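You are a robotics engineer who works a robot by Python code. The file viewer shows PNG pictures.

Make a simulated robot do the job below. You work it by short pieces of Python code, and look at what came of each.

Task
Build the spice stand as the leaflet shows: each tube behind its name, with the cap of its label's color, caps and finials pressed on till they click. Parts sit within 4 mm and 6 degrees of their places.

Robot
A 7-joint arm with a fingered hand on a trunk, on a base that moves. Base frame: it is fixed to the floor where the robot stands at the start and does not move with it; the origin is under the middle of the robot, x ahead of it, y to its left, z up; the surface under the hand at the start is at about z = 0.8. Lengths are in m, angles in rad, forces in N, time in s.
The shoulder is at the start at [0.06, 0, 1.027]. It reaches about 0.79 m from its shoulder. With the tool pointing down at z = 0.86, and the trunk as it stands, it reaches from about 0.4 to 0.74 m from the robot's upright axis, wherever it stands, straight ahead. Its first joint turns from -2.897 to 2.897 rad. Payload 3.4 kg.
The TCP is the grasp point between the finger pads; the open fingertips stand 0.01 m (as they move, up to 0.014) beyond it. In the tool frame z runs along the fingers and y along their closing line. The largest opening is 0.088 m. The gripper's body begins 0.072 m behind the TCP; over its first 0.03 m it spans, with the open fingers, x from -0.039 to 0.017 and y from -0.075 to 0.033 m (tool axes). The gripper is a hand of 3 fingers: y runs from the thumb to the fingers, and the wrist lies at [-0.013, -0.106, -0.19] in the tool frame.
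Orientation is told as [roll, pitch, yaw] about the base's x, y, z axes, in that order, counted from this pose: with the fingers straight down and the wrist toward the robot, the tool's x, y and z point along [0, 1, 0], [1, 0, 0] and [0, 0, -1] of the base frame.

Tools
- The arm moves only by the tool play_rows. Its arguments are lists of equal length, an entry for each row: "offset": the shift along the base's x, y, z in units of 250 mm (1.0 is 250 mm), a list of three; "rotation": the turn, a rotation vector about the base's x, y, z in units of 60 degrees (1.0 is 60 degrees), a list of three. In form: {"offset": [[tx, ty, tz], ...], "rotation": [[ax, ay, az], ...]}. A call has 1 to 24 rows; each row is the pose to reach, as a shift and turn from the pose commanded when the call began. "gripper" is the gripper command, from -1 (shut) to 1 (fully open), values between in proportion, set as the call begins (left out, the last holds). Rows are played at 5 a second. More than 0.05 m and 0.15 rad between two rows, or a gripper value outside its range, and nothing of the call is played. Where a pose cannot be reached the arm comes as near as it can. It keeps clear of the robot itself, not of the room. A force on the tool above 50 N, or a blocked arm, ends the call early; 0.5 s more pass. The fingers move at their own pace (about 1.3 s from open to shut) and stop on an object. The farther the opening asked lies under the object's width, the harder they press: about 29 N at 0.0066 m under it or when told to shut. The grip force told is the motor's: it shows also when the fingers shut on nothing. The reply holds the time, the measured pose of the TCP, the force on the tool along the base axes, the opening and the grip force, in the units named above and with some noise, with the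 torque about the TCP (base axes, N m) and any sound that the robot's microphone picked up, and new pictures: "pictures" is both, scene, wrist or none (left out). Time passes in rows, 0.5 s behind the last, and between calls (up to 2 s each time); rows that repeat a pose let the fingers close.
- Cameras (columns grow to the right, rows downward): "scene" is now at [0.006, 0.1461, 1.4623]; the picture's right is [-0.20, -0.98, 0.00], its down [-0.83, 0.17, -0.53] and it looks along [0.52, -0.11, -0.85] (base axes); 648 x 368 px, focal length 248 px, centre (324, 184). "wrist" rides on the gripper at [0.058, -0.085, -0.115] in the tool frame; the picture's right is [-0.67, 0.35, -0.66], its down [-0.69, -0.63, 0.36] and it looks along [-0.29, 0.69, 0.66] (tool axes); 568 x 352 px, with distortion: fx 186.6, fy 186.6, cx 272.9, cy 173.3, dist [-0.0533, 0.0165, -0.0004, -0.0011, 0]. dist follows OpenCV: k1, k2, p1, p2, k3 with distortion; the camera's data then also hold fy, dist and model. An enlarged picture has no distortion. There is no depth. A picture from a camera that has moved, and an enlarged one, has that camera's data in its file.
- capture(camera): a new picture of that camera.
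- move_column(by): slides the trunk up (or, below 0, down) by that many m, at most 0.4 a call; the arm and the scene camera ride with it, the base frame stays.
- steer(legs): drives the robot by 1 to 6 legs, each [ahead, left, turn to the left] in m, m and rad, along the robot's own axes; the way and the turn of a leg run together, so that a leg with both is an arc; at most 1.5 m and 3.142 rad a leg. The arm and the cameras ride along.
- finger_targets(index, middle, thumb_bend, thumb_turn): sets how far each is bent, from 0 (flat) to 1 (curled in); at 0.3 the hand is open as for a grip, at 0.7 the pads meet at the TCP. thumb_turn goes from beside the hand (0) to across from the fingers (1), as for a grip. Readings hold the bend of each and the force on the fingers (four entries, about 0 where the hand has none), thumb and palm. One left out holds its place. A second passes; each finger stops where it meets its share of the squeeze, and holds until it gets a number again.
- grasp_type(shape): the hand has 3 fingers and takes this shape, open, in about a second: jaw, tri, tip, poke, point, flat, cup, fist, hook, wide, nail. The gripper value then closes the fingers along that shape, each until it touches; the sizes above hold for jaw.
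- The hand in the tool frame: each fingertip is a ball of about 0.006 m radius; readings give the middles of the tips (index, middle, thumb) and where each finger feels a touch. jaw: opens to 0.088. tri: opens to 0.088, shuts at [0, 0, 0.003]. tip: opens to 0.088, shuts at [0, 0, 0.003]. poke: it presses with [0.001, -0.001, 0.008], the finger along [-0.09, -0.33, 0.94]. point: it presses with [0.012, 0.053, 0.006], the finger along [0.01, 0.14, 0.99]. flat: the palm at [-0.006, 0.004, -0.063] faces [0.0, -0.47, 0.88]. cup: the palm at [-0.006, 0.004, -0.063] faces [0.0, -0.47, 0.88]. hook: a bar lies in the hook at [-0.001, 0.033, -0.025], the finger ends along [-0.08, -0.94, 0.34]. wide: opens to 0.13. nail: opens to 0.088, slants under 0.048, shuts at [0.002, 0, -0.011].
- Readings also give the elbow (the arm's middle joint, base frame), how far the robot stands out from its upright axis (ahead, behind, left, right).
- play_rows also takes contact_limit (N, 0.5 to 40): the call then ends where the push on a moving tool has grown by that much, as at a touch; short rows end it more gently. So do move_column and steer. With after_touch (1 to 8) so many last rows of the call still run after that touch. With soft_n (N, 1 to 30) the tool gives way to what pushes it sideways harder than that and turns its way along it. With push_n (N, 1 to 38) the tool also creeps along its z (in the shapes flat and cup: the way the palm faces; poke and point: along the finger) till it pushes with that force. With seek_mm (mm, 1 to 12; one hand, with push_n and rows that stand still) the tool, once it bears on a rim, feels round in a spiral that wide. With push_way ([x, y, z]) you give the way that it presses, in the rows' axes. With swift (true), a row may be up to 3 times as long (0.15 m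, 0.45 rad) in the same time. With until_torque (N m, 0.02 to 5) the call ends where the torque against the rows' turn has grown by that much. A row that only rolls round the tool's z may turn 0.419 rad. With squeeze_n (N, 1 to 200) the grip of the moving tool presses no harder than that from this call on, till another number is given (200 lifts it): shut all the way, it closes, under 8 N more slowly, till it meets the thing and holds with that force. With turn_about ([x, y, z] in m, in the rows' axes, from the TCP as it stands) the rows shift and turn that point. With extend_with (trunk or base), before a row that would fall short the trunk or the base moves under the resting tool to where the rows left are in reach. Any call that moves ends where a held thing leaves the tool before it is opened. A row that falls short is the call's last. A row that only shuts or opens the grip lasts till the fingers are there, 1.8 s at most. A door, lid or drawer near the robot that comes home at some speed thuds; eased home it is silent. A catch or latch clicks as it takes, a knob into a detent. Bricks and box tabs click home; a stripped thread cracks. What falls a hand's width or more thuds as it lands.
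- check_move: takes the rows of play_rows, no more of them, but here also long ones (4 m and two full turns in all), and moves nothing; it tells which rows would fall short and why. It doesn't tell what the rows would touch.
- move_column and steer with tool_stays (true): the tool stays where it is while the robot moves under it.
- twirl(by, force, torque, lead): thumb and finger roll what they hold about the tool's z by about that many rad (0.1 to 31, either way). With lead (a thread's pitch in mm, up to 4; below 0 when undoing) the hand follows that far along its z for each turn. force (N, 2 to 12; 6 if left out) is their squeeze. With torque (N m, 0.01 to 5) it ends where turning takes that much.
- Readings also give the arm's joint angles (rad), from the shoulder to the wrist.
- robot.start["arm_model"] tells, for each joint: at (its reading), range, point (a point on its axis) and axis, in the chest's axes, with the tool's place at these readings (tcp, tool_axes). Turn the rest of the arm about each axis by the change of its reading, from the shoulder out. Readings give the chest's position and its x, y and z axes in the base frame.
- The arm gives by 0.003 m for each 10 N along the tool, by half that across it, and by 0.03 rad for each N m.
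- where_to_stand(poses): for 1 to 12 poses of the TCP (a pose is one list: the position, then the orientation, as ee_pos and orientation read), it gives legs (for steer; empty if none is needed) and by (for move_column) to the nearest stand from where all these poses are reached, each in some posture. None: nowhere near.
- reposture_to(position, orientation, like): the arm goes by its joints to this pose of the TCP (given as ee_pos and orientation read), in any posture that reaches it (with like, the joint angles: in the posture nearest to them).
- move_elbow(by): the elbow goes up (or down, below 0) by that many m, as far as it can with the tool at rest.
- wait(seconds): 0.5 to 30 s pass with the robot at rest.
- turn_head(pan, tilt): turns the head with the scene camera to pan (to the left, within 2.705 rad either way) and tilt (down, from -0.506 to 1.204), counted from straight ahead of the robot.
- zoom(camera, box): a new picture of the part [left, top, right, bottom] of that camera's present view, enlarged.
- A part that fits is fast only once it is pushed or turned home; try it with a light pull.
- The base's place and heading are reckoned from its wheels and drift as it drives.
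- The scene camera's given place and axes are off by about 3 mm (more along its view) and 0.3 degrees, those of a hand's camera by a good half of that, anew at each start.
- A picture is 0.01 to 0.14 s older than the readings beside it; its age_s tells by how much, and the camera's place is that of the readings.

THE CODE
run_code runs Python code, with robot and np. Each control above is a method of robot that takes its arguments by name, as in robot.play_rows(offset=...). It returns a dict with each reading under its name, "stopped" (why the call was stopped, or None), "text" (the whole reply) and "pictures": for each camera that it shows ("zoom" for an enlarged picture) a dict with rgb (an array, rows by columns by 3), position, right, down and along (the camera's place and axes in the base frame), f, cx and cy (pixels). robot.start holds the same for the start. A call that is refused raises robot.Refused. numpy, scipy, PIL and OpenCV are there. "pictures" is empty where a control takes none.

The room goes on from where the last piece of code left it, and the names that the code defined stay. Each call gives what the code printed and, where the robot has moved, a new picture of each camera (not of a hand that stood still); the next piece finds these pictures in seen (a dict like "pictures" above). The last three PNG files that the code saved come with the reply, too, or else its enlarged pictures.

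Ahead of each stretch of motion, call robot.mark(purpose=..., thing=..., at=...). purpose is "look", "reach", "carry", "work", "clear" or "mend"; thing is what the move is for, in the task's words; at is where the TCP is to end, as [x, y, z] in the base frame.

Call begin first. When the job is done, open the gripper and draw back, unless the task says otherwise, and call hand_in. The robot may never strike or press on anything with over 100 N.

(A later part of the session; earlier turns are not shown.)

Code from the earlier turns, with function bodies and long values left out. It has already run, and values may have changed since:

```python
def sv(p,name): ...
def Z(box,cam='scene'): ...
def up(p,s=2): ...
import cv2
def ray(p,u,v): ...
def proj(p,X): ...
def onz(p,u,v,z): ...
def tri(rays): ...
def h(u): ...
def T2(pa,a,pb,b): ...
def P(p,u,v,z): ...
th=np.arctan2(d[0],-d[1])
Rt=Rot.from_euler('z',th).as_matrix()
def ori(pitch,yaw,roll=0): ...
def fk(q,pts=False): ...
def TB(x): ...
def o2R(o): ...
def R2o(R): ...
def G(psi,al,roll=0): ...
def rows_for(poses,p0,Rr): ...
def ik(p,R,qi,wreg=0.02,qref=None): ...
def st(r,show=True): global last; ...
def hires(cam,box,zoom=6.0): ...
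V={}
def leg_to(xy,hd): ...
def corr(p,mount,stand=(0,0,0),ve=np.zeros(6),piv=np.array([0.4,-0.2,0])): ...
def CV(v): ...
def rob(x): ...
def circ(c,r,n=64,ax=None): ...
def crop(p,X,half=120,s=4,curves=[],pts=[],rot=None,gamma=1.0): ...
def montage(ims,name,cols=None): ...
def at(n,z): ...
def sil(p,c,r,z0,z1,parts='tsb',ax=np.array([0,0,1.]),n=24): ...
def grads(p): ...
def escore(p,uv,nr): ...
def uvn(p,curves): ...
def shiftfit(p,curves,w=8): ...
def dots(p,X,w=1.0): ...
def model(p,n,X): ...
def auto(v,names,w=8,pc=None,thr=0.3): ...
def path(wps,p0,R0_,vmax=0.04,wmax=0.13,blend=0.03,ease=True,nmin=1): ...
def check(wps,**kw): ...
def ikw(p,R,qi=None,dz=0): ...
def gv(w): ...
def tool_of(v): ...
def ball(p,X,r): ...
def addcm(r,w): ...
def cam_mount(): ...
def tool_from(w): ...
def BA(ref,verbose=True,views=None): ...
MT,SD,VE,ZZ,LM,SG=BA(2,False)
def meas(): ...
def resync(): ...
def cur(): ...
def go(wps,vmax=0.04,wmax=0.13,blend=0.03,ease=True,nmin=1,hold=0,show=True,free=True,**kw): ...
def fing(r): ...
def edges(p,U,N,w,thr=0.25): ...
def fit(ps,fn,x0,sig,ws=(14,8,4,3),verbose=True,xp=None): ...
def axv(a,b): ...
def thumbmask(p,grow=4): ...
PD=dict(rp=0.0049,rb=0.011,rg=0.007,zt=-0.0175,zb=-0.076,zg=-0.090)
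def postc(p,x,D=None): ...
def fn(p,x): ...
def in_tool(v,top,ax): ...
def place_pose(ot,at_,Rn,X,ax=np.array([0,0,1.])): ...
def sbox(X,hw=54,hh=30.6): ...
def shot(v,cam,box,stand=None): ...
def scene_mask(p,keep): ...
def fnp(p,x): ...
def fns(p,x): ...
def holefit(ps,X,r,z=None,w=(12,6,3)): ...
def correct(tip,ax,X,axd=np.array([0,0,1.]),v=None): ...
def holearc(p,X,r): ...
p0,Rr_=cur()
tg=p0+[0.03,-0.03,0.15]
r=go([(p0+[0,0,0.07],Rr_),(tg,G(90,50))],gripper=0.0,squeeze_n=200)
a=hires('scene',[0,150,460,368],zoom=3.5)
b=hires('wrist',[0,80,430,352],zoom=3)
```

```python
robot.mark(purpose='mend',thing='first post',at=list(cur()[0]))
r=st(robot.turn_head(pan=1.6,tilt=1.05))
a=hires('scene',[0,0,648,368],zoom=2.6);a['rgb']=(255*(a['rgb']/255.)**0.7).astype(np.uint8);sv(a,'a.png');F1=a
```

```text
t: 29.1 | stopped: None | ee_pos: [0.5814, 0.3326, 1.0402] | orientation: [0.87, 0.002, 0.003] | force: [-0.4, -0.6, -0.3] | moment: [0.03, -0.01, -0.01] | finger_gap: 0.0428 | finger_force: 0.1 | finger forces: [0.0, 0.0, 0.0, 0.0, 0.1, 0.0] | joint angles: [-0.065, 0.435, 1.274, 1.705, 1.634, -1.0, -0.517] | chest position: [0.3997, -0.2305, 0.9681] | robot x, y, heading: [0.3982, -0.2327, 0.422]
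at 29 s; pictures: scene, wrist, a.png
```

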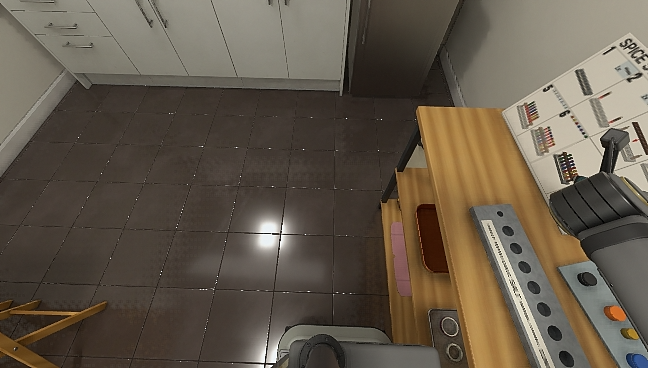

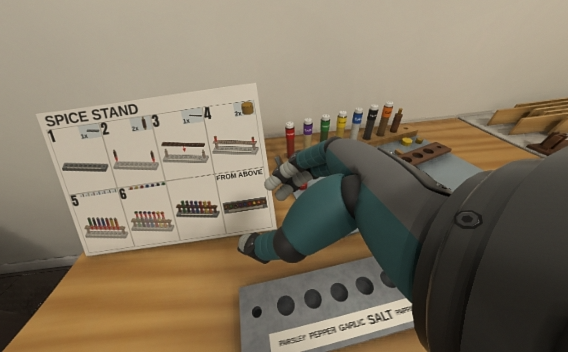

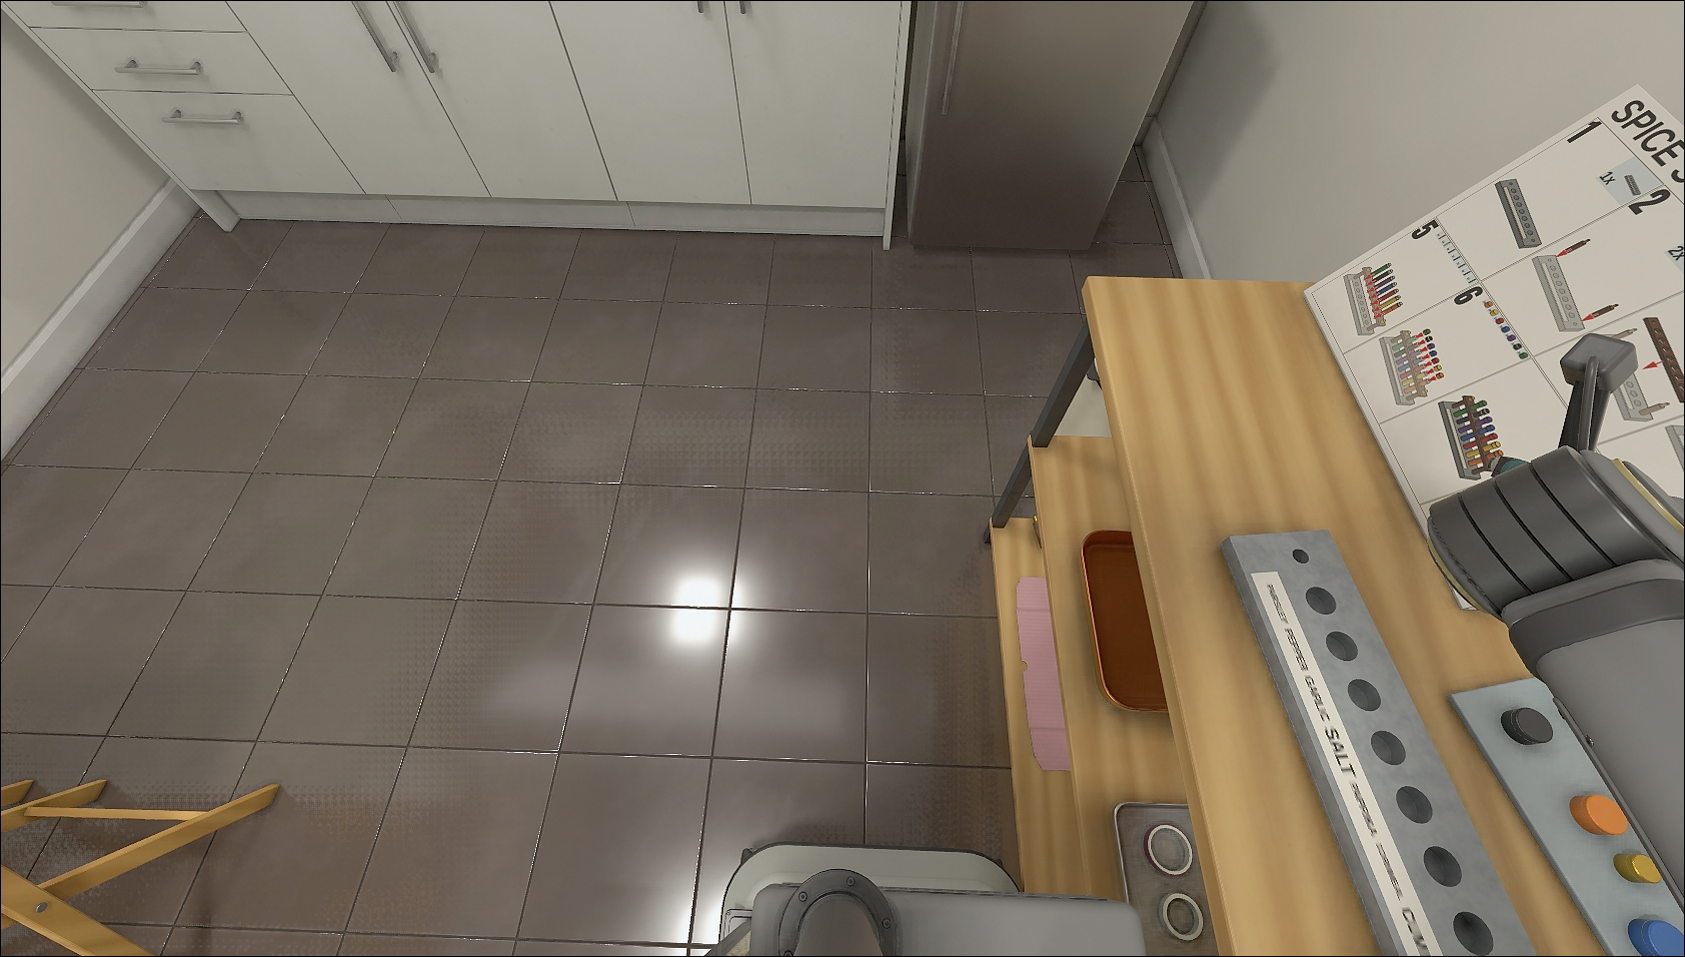

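```python
a=hires('scene',[345,165,453,226]);F2=a;im=crop(a,(324,184),(160,120),4,gamma=0.7);montage([im],'a.png')
print(a['position'])
for z in (0.0,0.12,0.45): print(z,Rt.T@onz(corr(F1,MT['scene']),1037,530,z))
```

```text
[ 0.251  -0.0506  1.3999]
0.0 [0.6654 0.5143 0.    ]
0.12 [0.6262 0.4575 0.12  ]
0.45 [0.5186 0.3013 0.45  ]
at 29 s; pictures: a.png
```

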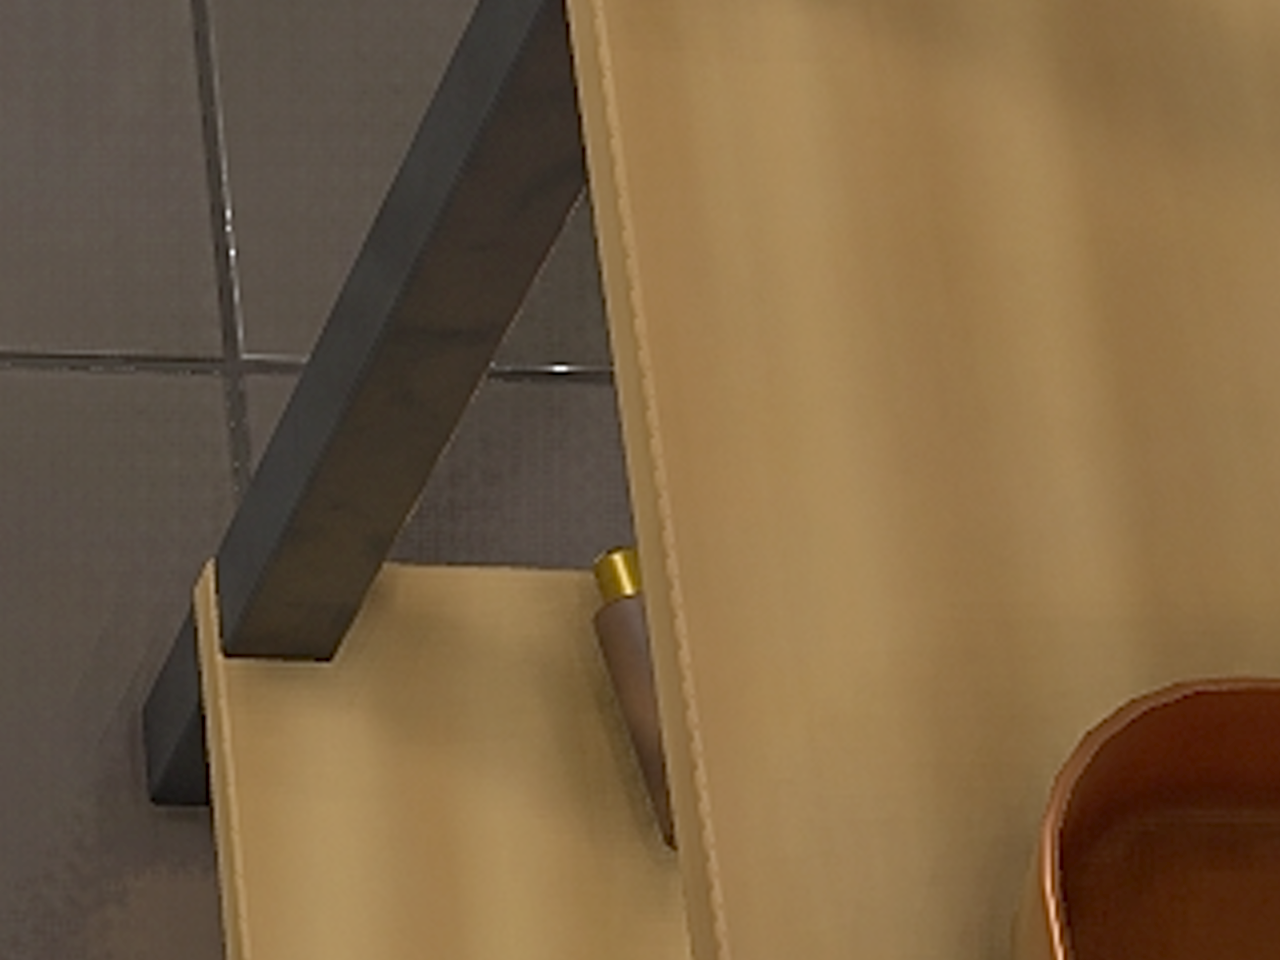

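```python
pc=corr(F2,MT['scene']);Mi=cv2.invertAffineTransform(crop.M)
for uv in [(618,555),(622,605),(690,840),(215,560),(385,565),(595,572),(225,655),(330,658)]:
    q=Mi[:,:2]@np.array(uv)+Mi[:,2];print(uv,Rt.T@onz(pc,*q,0.122),Rt.T@onz(pc,*q,0.111))
for v,x0 in (('w4',np.r_[LM['p2'],0,0]),('w5',np.r_[LM['p2']+[-0.001,-0.001,0],0,-0.02]),('w6',np.r_[1.1832,0.0807,0.9358,0.0159,-0.0579]),('w7',np.r_[0.5465,0.358,0.9233,-0.0907,-0.0684])):
    pw=CV(v)
    if v!='w4': thumbmask(pw)
    f_=(lambda p,x:fnp(p,x)[:6]+fnp(p,x)[-1:]) if v in('w4','w5') else fnp
    x=fit([pw],f_,x0,[.004]*3+([.1,.1] if v!='w4' else [.002,.002]),ws=(14,8,4,3),verbose=False)
    t_,a_=in_tool(v,x[:3],axv(x[3],x[4]));print(v,x,'axis at x=0',t_-a_*t_[0]/a_[0],a_)
```

```text
(618, 555) [0.6247 0.49   0.122 ] [0.6282 0.4955 0.111 ]
(622, 605) [0.6241 0.4767 0.122 ] [0.6277 0.4821 0.111 ]
(690, 840) [0.6331 0.4161 0.122 ] [0.6367 0.421  0.111 ]
(215, 560) [0.5275 0.4851 0.122 ] [0.5303 0.4906 0.111 ]
(385, 565) [0.5683 0.4853 0.122 ] [0.5714 0.4907 0.111 ]
(595, 572) [0.6186 0.4853 0.122 ] [0.6221 0.4907 0.111 ]
(225, 655) [0.5279 0.46   0.122 ] [0.5306 0.4653 0.111 ]
(330, 658) [0.5529 0.4602 0.122 ] [0.5558 0.4654 0.111 ]
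w4 [ 1.1871  0.0832  0.9124 -0.0001  0.0004] axis at x=0 [0.     0.0012 0.0012] [ 0.9607 -0.0007 -0.2774]
w5 [ 1.184   0.082   0.9128 -0.0292 -0.0172] axis at x=0 [ 0.     -0.0007 -0.0005] [ 0.9515 -0.0108 -0.3076]
w6 [ 1.1833  0.0807  0.9358  0.0161 -0.0576] axis at x=0 [ 0.     -0.0009 -0.0007] [ 0.9499  0.0493 -0.3086]
w7 [ 0.5465  0.358   0.9233 -0.0906 -0.0684] axis at x=0 [ 0.     -0.0011 -0.0017] [ 0.9157 -0.004  -0.4019]
at 29 s; pictures: none, as the robot has not moved
```

```python
Rp=G(52,80);U=0.003
gp=at('p1',0.880)-U*Rp[:,2];pre=gp-0.04*Rp[:,2]
wps=[(pre-0.07*Rp[:,2]+[0,0,0.045],G(56,76)),(pre,Rp)]
r=check(wps+[(gp,Rp)])
robot.mark(purpose='reach',thing='second post',at=list(gp))
st(robot.turn_head(pan=-0.206,tilt=1.018),False)
r=go(wps,gripper=gv(0.040),blend=0.06)
pw=shot('w9','wrist',[185,165,300,275])
def fnp0(p,x): return fnp(p,x)[:3]+sil(p,x[:3],PD['rb'],-0.035,PD['zt']-0.001,'s',axv(x[3],x[4]),16)+fnp(p,x)[-1:]
x=fit([pw],fnp0,np.r_[LM['p1'],0,0],[.004]*3+[.002,.002],ws=(14,8,4,3));print(x,LM['p1'])
montage([crop(pw,x[:3]-[0,0,0.03],(260,260),1.6,fnp0(pw,x))],'a.png')
```

```text
20 rows: every row is in reach
t: 36.3 | stopped: None | ee_pos: [1.1298, 0.0932, 0.8875] | orientation: [1.396, 0.003, -0.666] | force: [-0.9, 0.5, -0.1] | moment: [0.01, -0.01, -0.01] | finger_gap: 0.0392 | finger_force: 0.0 | finger forces: [0.1, 0.0, 0.1, 0.0, 0.1, 0.0] | joint angles: [0.436, 1.274, 0.859, 1.094, 0.246, -0.614, 0.463] | chest position: [0.4001, -0.2303, 0.9653] | robot x, y, heading: [0.3982, -0.2327, 0.422]
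   >> joints allow a turn about the tool's z of: [1.222, -1.222]
   meas-cmd mm [-0.1  0.1 -0.4] deg [ 0.08  0.15 -0.11]
   fit n [76] inl 70 med 0.14 sig [0.0006 0.0003 0.0003 0.002  0.0018]
[ 1.1557  0.1254  0.9108 -0.      0.0001] [1.1558 0.126  0.9105]
at 36 s; pictures: scene, wrist, a.png
```

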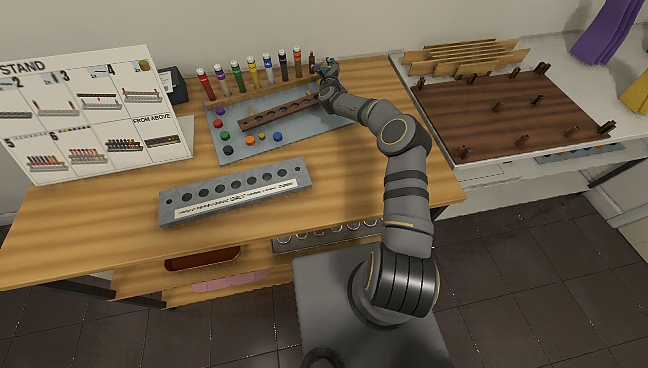

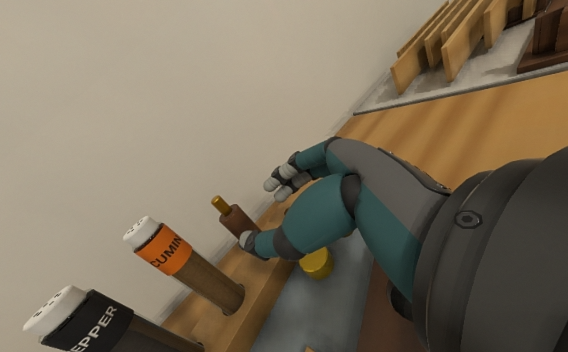

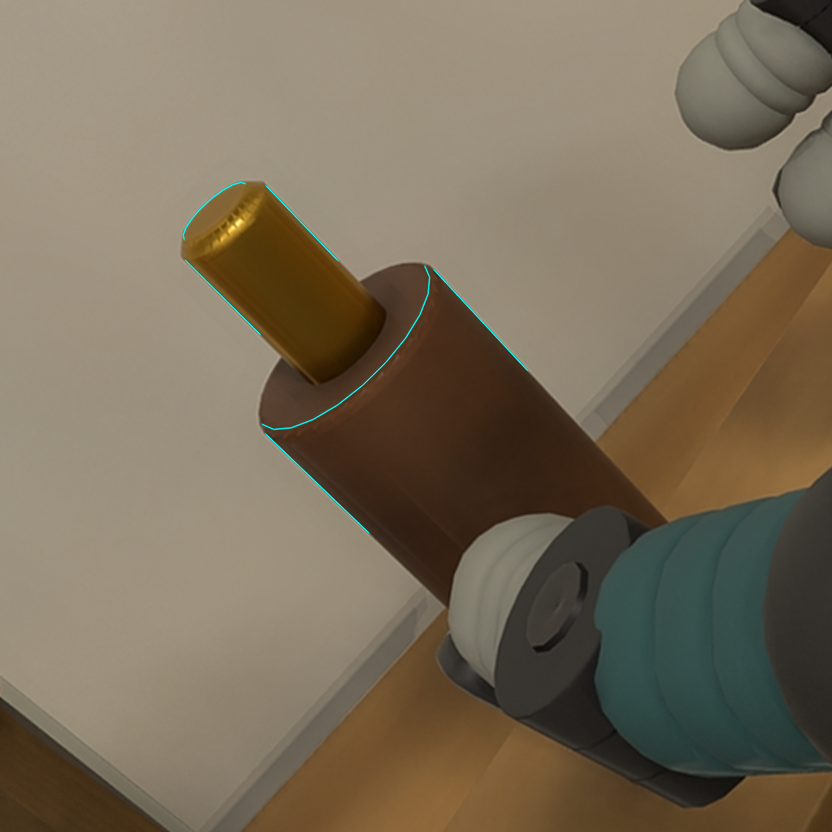

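```python
def rel(v,X):
    """point seen in wrist view v, expressed in my tracked frame"""
    return np.array(X)-tool_from(V[v])[0]+cur()[0]
Xp=rel('w9',x[:3]-[0,0,0.031]);gp=Xp-Rp@np.array([0,-0.0005,U])
robot.mark(purpose='reach',thing='second post',at=list(gp))
r=go([(gp,Rp)],vmax=0.018)
r=go([cur()],gripper=-1,squeeze_n=6,free=False);fing(r)
pw=thumbmask(shot('w10','wrist',[225,165,335,280]))
f_=lambda p,x:fnp(p,x)[:6]+fnp(p,x)[-1:]
x=fit([pw],f_,np.r_[x[:3],0,0],[.004]*3+[.1,.1],ws=(14,8,4,3))
t_,a_=in_tool('w10',x[:3],axv(x[3],x[4]));print(x,'axis at x=0',t_-a_*t_[0]/a_[0],a_)
montage([crop(pw,cur()[0]-[0,0,0.015],(300,300),1.6,f_(pw,x))],'a.png')
```

```text
t: 37.5 | stopped: None | ee_pos: [1.1538, 0.1226, 0.8811] | orientation: [1.394, 0.002, -0.665] | force: [0.4, -0.1, 0.1] | moment: [-0.02, 0.0, 0.01] | finger_gap: 0.0392 | finger_force: 0.0 | finger forces: [0.1, 0.0, 0.0, 0.0, 0.1, 0.0] | joint angles: [0.246, 1.417, 0.822, 0.716, 0.351, -0.478, 0.353] | chest position: [0.4002, -0.2302, 0.9653] | robot x, y, heading: [0.3982, -0.2327, 0.422]
   >> joints allow a turn about the tool's z of: [0.698, -0.698]
   meas-cmd mm [-0.9 -0.4  0.2] deg [ 0.01  0.19 -0.06]
t: 39.3 | stopped: None | ee_pos: [1.1539, 0.1225, 0.8812] | orientation: [1.397, 0.003, -0.664] | force: [0.8, 0.3, 0.5] | moment: [-0.04, -0.01, 0.0] | finger_gap: 0.0171 | finger_force: 5.3 | finger forces: [4.3, 1.9, 0.1, 0.0, 6.1, 0.0] | joint angles: [0.246, 1.419, 0.822, 0.714, 0.351, -0.48, 0.353] | chest position: [0.4002, -0.2302, 0.9653] | robot x, y, heading: [0.3982, -0.2327, 0.422]
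   >> mean force: [0.19, 0.07, 0.0] / touch: [[0.0048, 0.0089, 0.0037], [-0.0096, 0.0091, 0.004], [0.0, -0.0133, 0.0018]] / joints allow a turn about the tool's z of: [0.698, -0.698]
   meas-cmd mm [-0.5 -0.4  0.2] deg [ 0.1   0.09 -0.04]
   tips [[0.0043, 0.0125, 0.0027], [-0.0091, 0.013, 0.003], [0.0002, -0.0172, 0.0017]] bend [0.64, 0.63, 0.6, 1.0]
   fit n [78] inl 71 med 0.19 sig [0.0007 0.0002 0.0003 0.0074 0.003 ]
[ 1.1541  0.1266  0.9119 -0.0177 -0.0009] axis at x=0 [ 0.     -0.0016  0.0038] [ 0.9824 -0.0167 -0.1861]
at 39 s; pictures: scene, wrist, a.png
```

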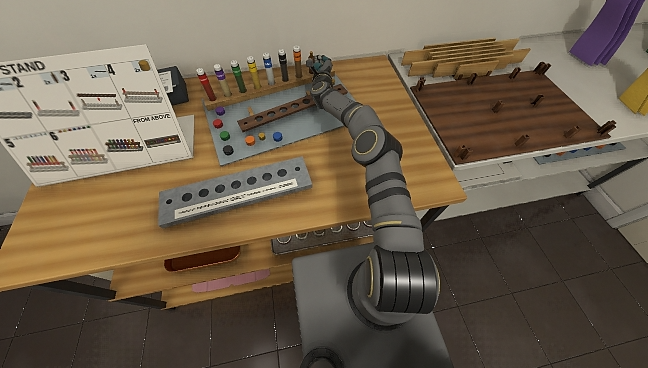

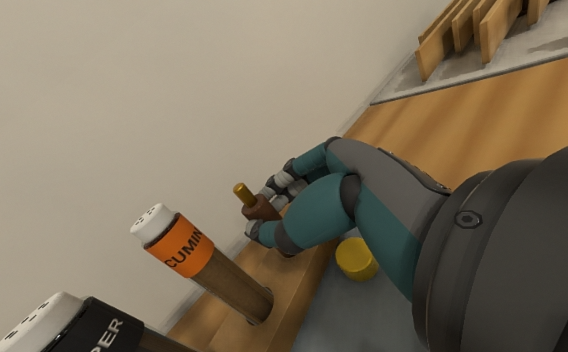

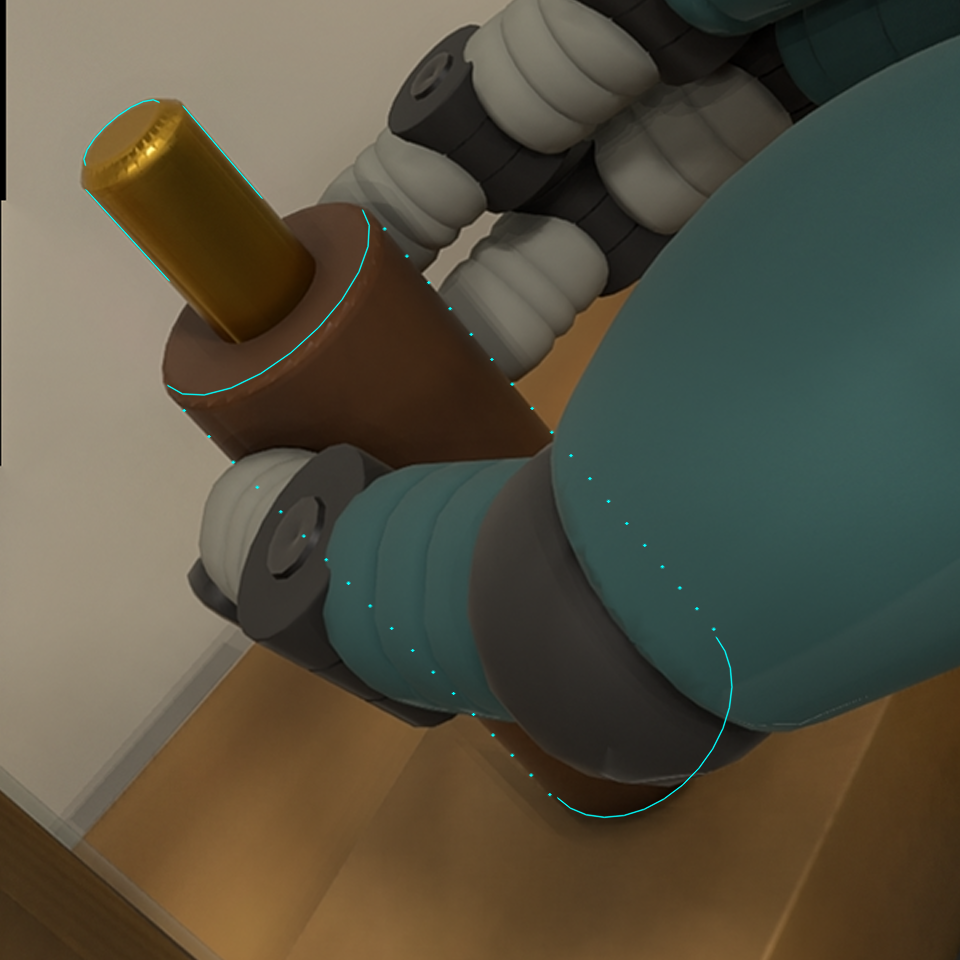

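```python
top_t,ax_t=t_,a_;tip_t=top_t+ax_t*PD['zg']
hov,Rh_=place_pose(tip_t,ax_t,G(122,80),LM['hR']+[0,0,0.008])
p0,Rr_=cur()
wps=[(p0+[0,0,0.028],Rr_),(p0+TB([-0.09,0.01,0.05]),G(58,80)),(hov+[0.025,0.0,0.03],Rh_),(hov,Rh_)]
r=check(wps,blend=0.012)
if 'every row' in r['text']:
    robot.mark(purpose='carry',thing='second post',at=list(hov-[0,0,0.021]))
    r=go(wps,blend=0.012);fing(r)
    pw=thumbmask(shot('w11','wrist',[225,165,345,300]));ps=shot('s11','scene',sbox(LM['hR']+[0,0,0.045]))
    p,R=tool_from(V['w11']);x0=np.r_[p+R@top_t,(R@ax_t)[:2]]
    x=fit([pw],fnp,x0,[.004]*3+[.1,.1],ws=(20,14,8,4,3));tip=x[:3]+axv(x[3],x[4])*PD['zg']
    t_,a_=in_tool('w11',x[:3],axv(x[3],x[4]));print(x,'axis at x=0',t_-a_*t_[0]/a_[0],a_)
    hw=fit([pw],lambda p,x:holearc(p,x,0.0076),LM['hR'],[.003,.003,.0001],ws=(14,8,3));print('hole',hw,'tip',tip,tip-hw)
    montage([crop(pw,cur()[0]-[0,0,0.025],(300,330),1.5,fnp(pw,x)+[circ(hw,0.0076)]),crop(ps,cur()[0]-[0,0,0.02],(90,110),4.5,postc(ps,x)+[circ(LM['hR'],0.0076)])],'a.png')
```

```text
14 rows: every row is in reach
t: 43.2 | stopped: None | ee_pos: [0.7309, 0.0592, 0.8932] | orientation: [1.382, 0.016, 0.559] | force: [-0.8, -0.6, -0.1] | moment: [0.0, 0.01, 0.01] | finger_gap: 0.0171 | finger_force: 6.0 | finger forces: [3.8, 2.1, 0.0, 0.0, 6.0, 0.1] | joint angles: [1.59, 1.778, 1.447, 2.32, -0.822, 0.384, 0.468] | chest position: [0.3987, -0.2314, 0.967] | robot x, y, heading: [0.3982, -0.2327, 0.422]
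   >> touch: [[0.0052, 0.0093, 0.0038], [-0.0097, 0.0085, 0.0032], [-0.0003, -0.0136, 0.0027]] / joints allow a turn about the tool's z of: [3.665, -0.349]
   meas-cmd mm [-0.3 -0.6  0.8] deg [-0.02 -0.06  0.02]
   tips [[0.0042, 0.0121, 0.0027], [-0.0091, 0.013, 0.003], [0.0002, -0.0172, 0.0017]] bend [0.64, 0.63, 0.6, 1.0]
   fit n [95] inl 78 med 0.37 sig [0.0001 0.0009 0.0003 0.0016 0.0082]
[ 0.7248  0.061   0.9226 -0.0132 -0.0014] axis at x=0 [ 0.     -0.002   0.0037] [ 0.9832 -0.0278 -0.1806]
   fit n [40] inl 38 med 0.13 sig [0.0001 0.0001 0.0001]
hole [0.7257 0.0615 0.8226] tip [0.726  0.0611 0.8304] [ 0.0003 -0.0003  0.0078]
at 43 s; pictures: scene, wrist, a.png
```

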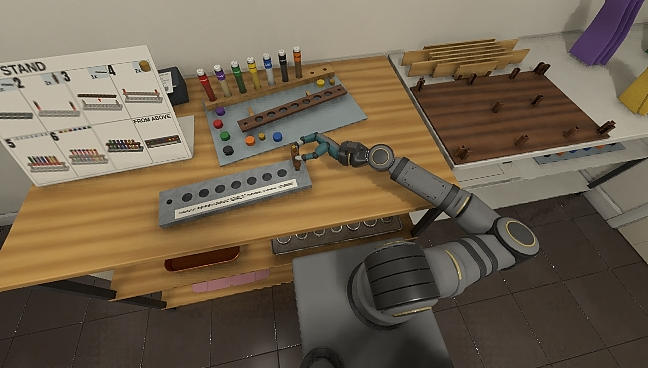

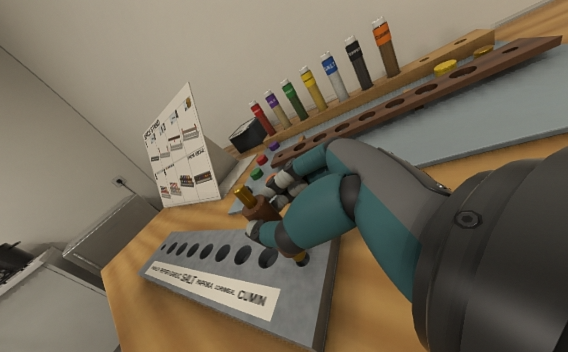

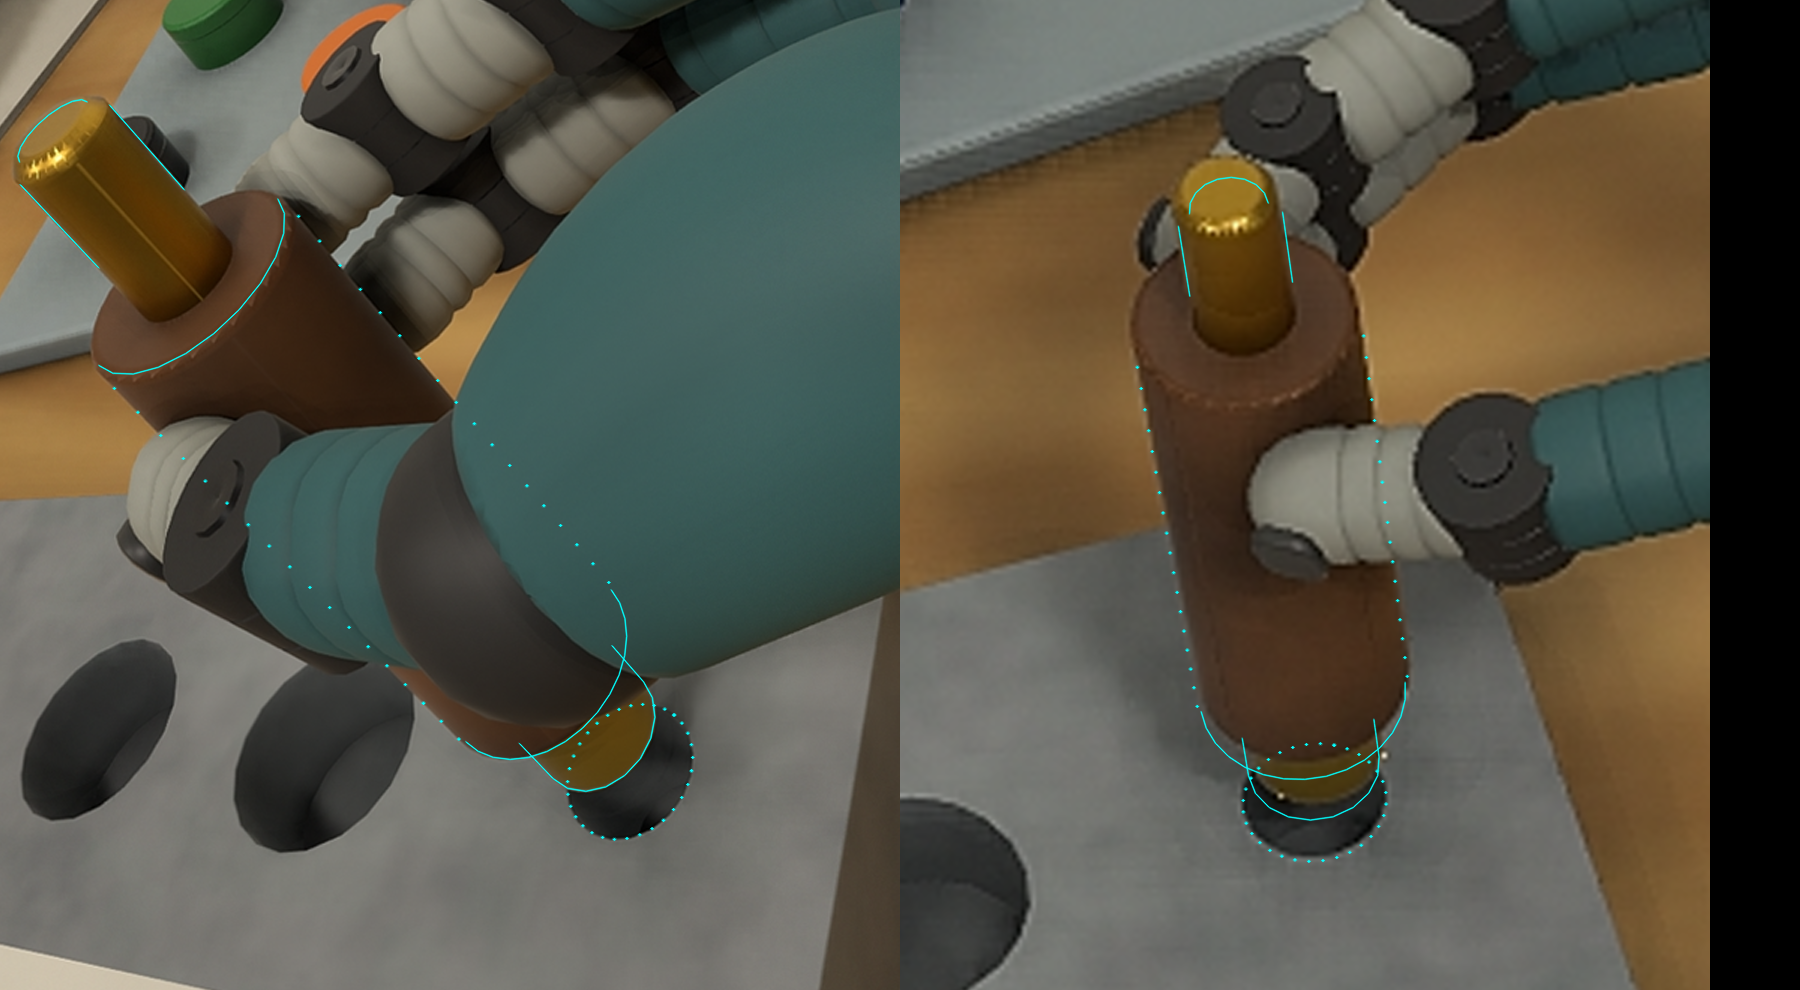

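```python
p0,Rr_=cur();tg=p0+np.r_[-(tip-hw)[:2]-[0.0002,0.0001],-0.0235]
robot.mark(purpose='carry',thing='second post',at=list(tg))
r=go([(p0+np.r_[tg[:2]-p0[:2],-0.005],Rr_),(tg,Rr_)],vmax=0.005,ease=False,blend=0,contact_limit=3,free=False);fing(r);print('went down',p0[2]-last['ee_pos'][2])
pw=thumbmask(shot('w12','wrist',[225,165,345,300]));ps=shot('s12','scene',sbox(LM['hR']+[0,0,0.045]))
xs=np.r_[LM['hR']+[0,0,-PD['zb']],0,0]
montage([crop(pw,cur()[0]-[0,0,0.025],(300,330),1.5,[]),crop(ps,cur()[0]-[0,0,0.02],(90,110),4.5,postc(ps,xs)[:6])],'a.png')
```

```text
t: 45.1 | stopped: stopped in row 5: the force on the tool changed by as much as was asked; the commanded pose now lies on the row's line, as far along as the tool got | ee_pos: [0.7293, 0.0593, 0.8702] | orientation: [1.385, 0.012, 0.559] | force: [-0.3, 0.6, 0.9] | moment: [0.01, 0.0, 0.02] | finger_gap: 0.0167 | finger_force: 6.2 | finger forces: [4.1, 2.4, 0.0, 0.1, 6.2, 0.1] | joint angles: [1.604, 1.826, 1.382, 2.304, -0.84, 0.387, 0.401] | chest position: [0.3987, -0.2315, 0.9669] | robot x, y, heading: [0.3982, -0.2327, 0.422]
   >> touch: [[0.0048, 0.0089, 0.0036], [-0.01, 0.0088, 0.0042], [-0.0006, -0.0125, 0.0027]] / joints allow a turn about the tool's z of: [3.665, -0.349] / stopped in row 5: the force on the tool changed by as much as was asked; the commanded pose now lies on the row's line, as far along as the tool got
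   meas-cmd mm [-0.5 -0.1  1.4] deg [ 0.14 -0.15  0.04]
   tips [[0.0052, 0.0127, 0.0029], [-0.0091, 0.013, 0.003], [0.0002, -0.0172, 0.0017]] bend [0.64, 0.63, 0.61, 1.0]
went down 0.022352291778807376
at 45 s; pictures: scene, wrist, a.png
```

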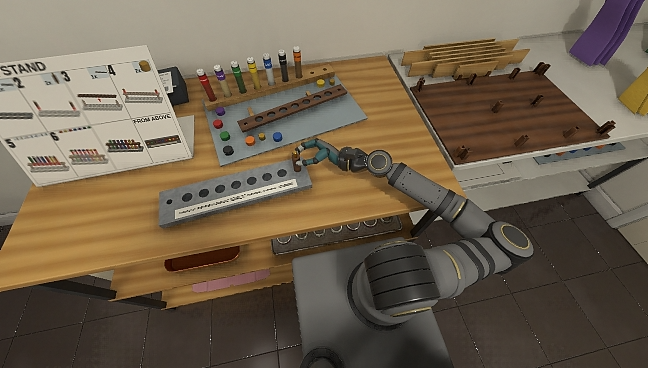

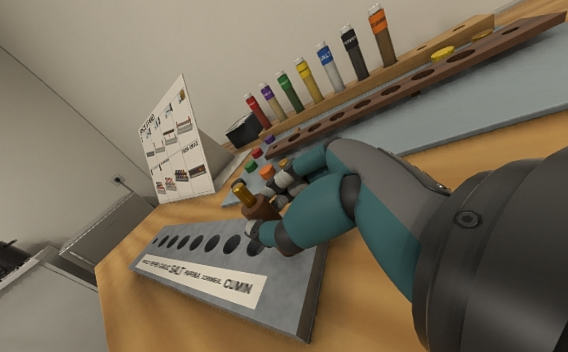

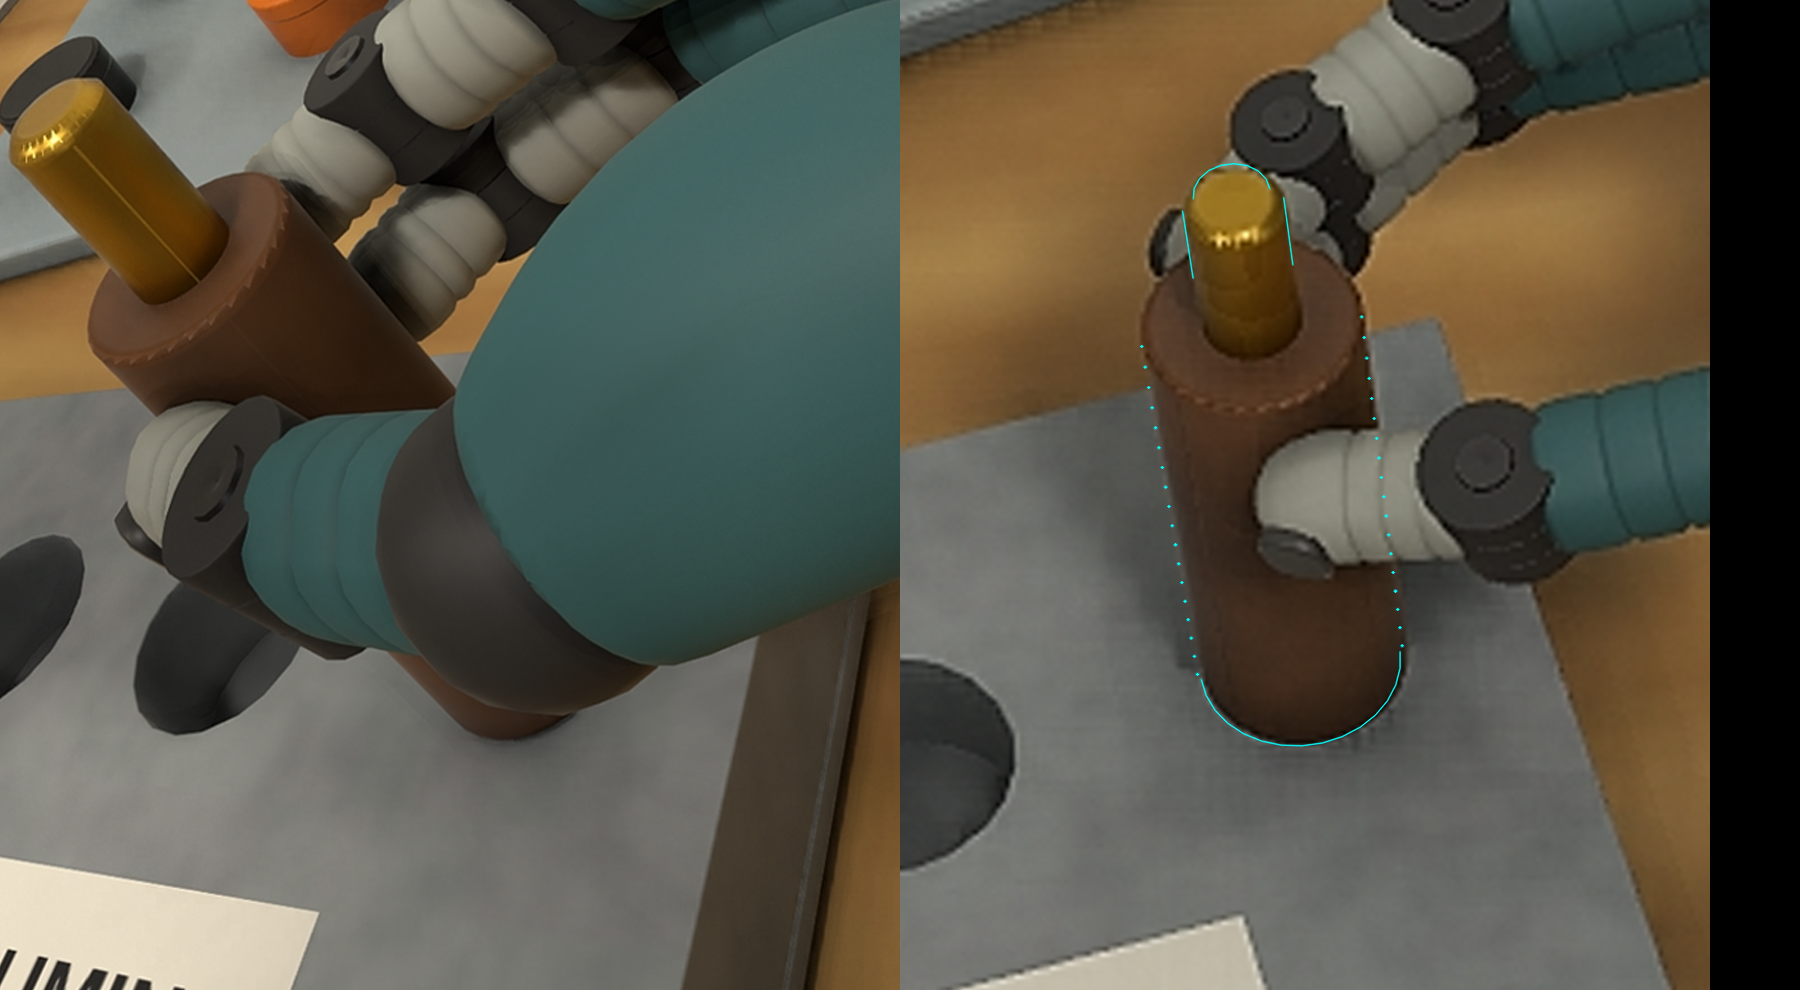

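```python
print('easel',Rt.T@onz(corr(F1,MT['scene']),275,790,0))
for nm,a,b in (('mid corner',(3,219),(1029,437)),('low corner',(143,246),(990,517))):
    X,e=tri([ray(CV('s1b'),*a),ray(corr(F1,MT['scene']),*b)]);print(nm,Rt.T@X,e)
p0,Rr_=cur();back=p0-0.05*Rr_[:,2]
Rd=G(24.3+90+5,0);pd_=TB([0.70,-0.46,0.97])
wps=[(back+[0,0,0.005],Rr_),(pd_,Rd)]
r=check(wps)
robot.mark(purpose='clear',thing='second post',at=list(pd_))
r=go([cur()],gripper=gv(0.045),free=False,show=False)
r=go(wps);print(r['elbow'],r['stands out'])
```

```text
easel [-0.8909 -0.1001  0.    ]
mid corner [0.5257 0.4826 0.4483] [0.6, 0.6]
low corner [0.5325 0.4999 0.0877] [1.7, 1.7]
14 rows: every row is in reach
t: 49.8 | stopped: None | ee_pos: [0.8267, -0.1317, 0.9719] | orientation: [-0.001, -0.003, 0.512] | force: [-0.6, -0.2, -0.4] | moment: [-0.01, -0.01, -0.02] | finger_gap: 0.0438 | finger_force: 0.0 | finger forces: [0.0, 0.0, 0.1, 0.0, 0.0, 0.0] | joint angles: [1.878, 0.93, 2.035, 2.107, -1.016, 0.958, 0.363] | chest position: [0.3985, -0.2315, 0.9673] | robot x, y, heading: [0.3982, -0.2327, 0.422]
   >> joints allow a turn about the tool's z of: [2.967, -2.269]
   meas-cmd mm [-0.6 -0.5  1. ] deg [ 0.06 -0.14  0.06]
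[0.5077, -0.4006, 1.1375] [0.487, 0.265, 0.276, 0.275]
at 50 s; pictures: scene, wrist
```

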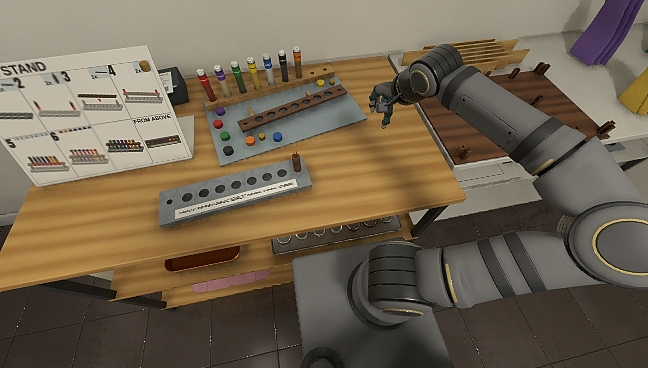

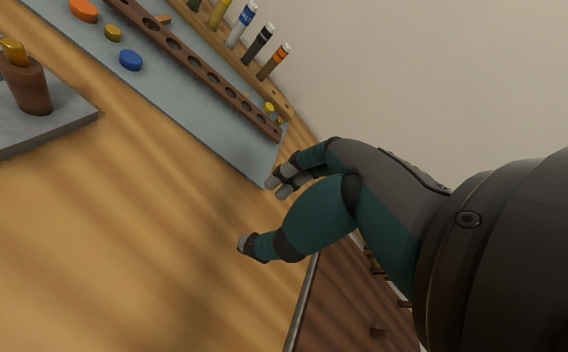

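```python
def tpos(): return np.r_[(Rt.T@np.r_[last['robot x, y, heading'][:2],0])[:2],last['robot x, y, heading'][2]-th]
tgt=TB([-0.005,0.31,0]);lg=leg_to(tgt,th);print(lg)
robot.mark(purpose='mend',thing='first post',at=list(TB([0.43,0.226,0.57])))
r=st(robot.steer(legs=[lg]));print(tpos())
ST=3;SD[3]=np.zeros(3)
ps=shot('s13','scene',[240,95,460,190]);sv(ps,'a.png')
```

```text
[-0.2728889633902486, 0.6856513742366204, 0.002045530077494473]
t: 53.9 | stopped: None | ee_pos: [0.3105, 0.376, 0.9715] | orientation: [0.0, -0.004, 0.505] | force: [-0.6, 0.1, -0.3] | moment: [-0.02, -0.02, -0.02] | finger_gap: 0.0438 | finger_force: 0.0 | finger forces: [0.1, 0.0, 0.1, 0.0, 0.1, 0.1] | joint angles: [1.876, 0.929, 2.033, 2.107, -1.018, 0.956, 0.365] | chest position: [-0.117, 0.2774, 0.967] | robot x, y, heading: [-0.1166, 0.2751, 0.415]
[ 0.0069  0.2987 -0.009 ]
at 54 s; pictures: scene, wrist, a.png
```

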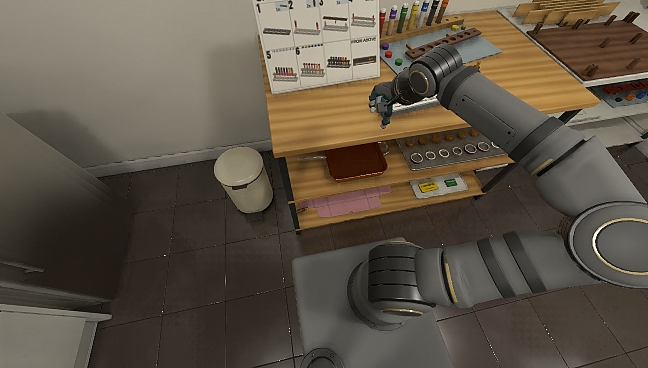

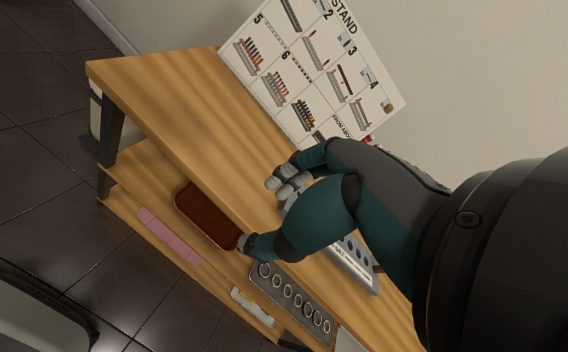

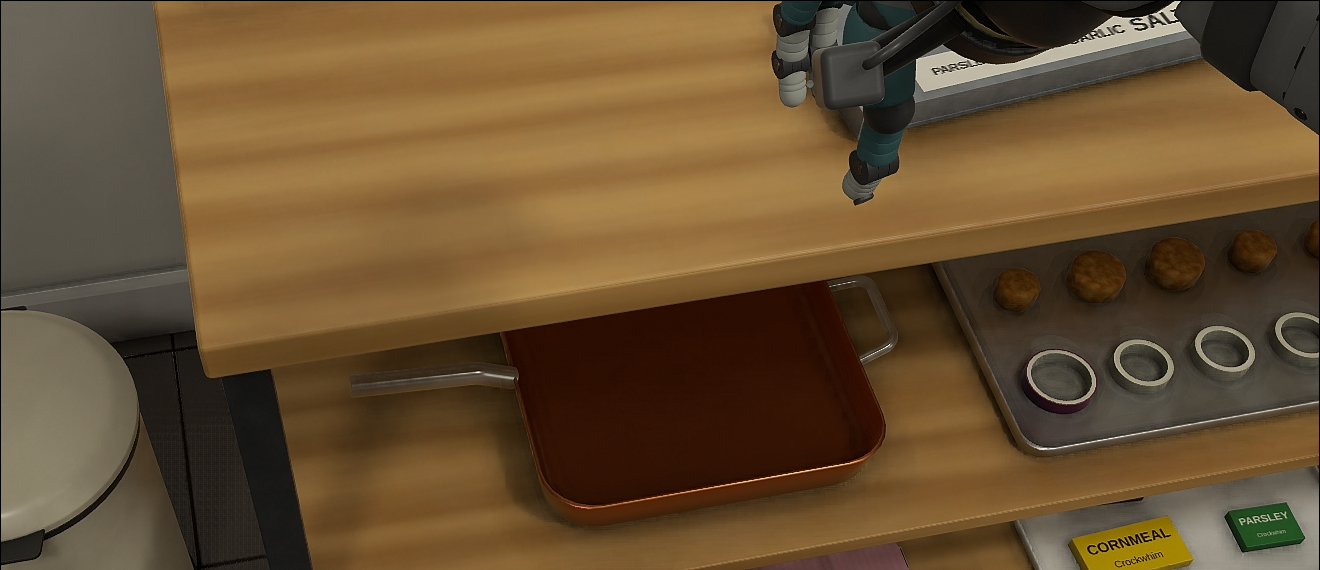

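```python
for uv in [(203,350),(800,252),(1310,174)]: print('edge ahead',rob(onz(ps,*uv,0.802))[:2])
print(last['stands out'])
ps13=shot('s13b','scene',[265,175,373,236]);up(ps13).save('a.png')
e=min(rob(onz(ps,*uv,0.802))[0] for uv in [(800,252),(1310,174)])
if e-last['stands out'][0]>0.015:
    robot.mark(purpose='mend',thing='first post',at=list(TB([0.44,0.215,0.57])))
    r=st(robot.move_column(by=-0.4));resync()
    ps=shot('s14','scene',[235,85,400,215]);sv(ps,'b.png')
```

```text
edge ahead [0.5071 0.1987]
edge ahead [ 0.5119 -0.1239]
edge ahead [ 0.5122 -0.4239]
[0.488, 0.262, 0.28, 0.275]
t: 59.3 | stopped: None | ee_pos: [0.3108, 0.3769, 0.5717] | orientation: [0.0, -0.004, 0.505] | force: [0.3, -0.4, -0.1] | moment: [0.02, -0.01, -0.03] | finger_gap: 0.0438 | finger_force: 0.1 | finger forces: [0.0, 0.0, 0.0, 0.0, 0.0, 0.1] | joint angles: [1.874, 0.927, 2.037, 2.103, -1.014, 0.96, 0.365] | chest position: [-0.1171, 0.2781, 0.5682] | robot x, y, heading: [-0.1165, 0.2749, 0.415]
at 59 s; pictures: scene, wrist, a.png, b.png
```

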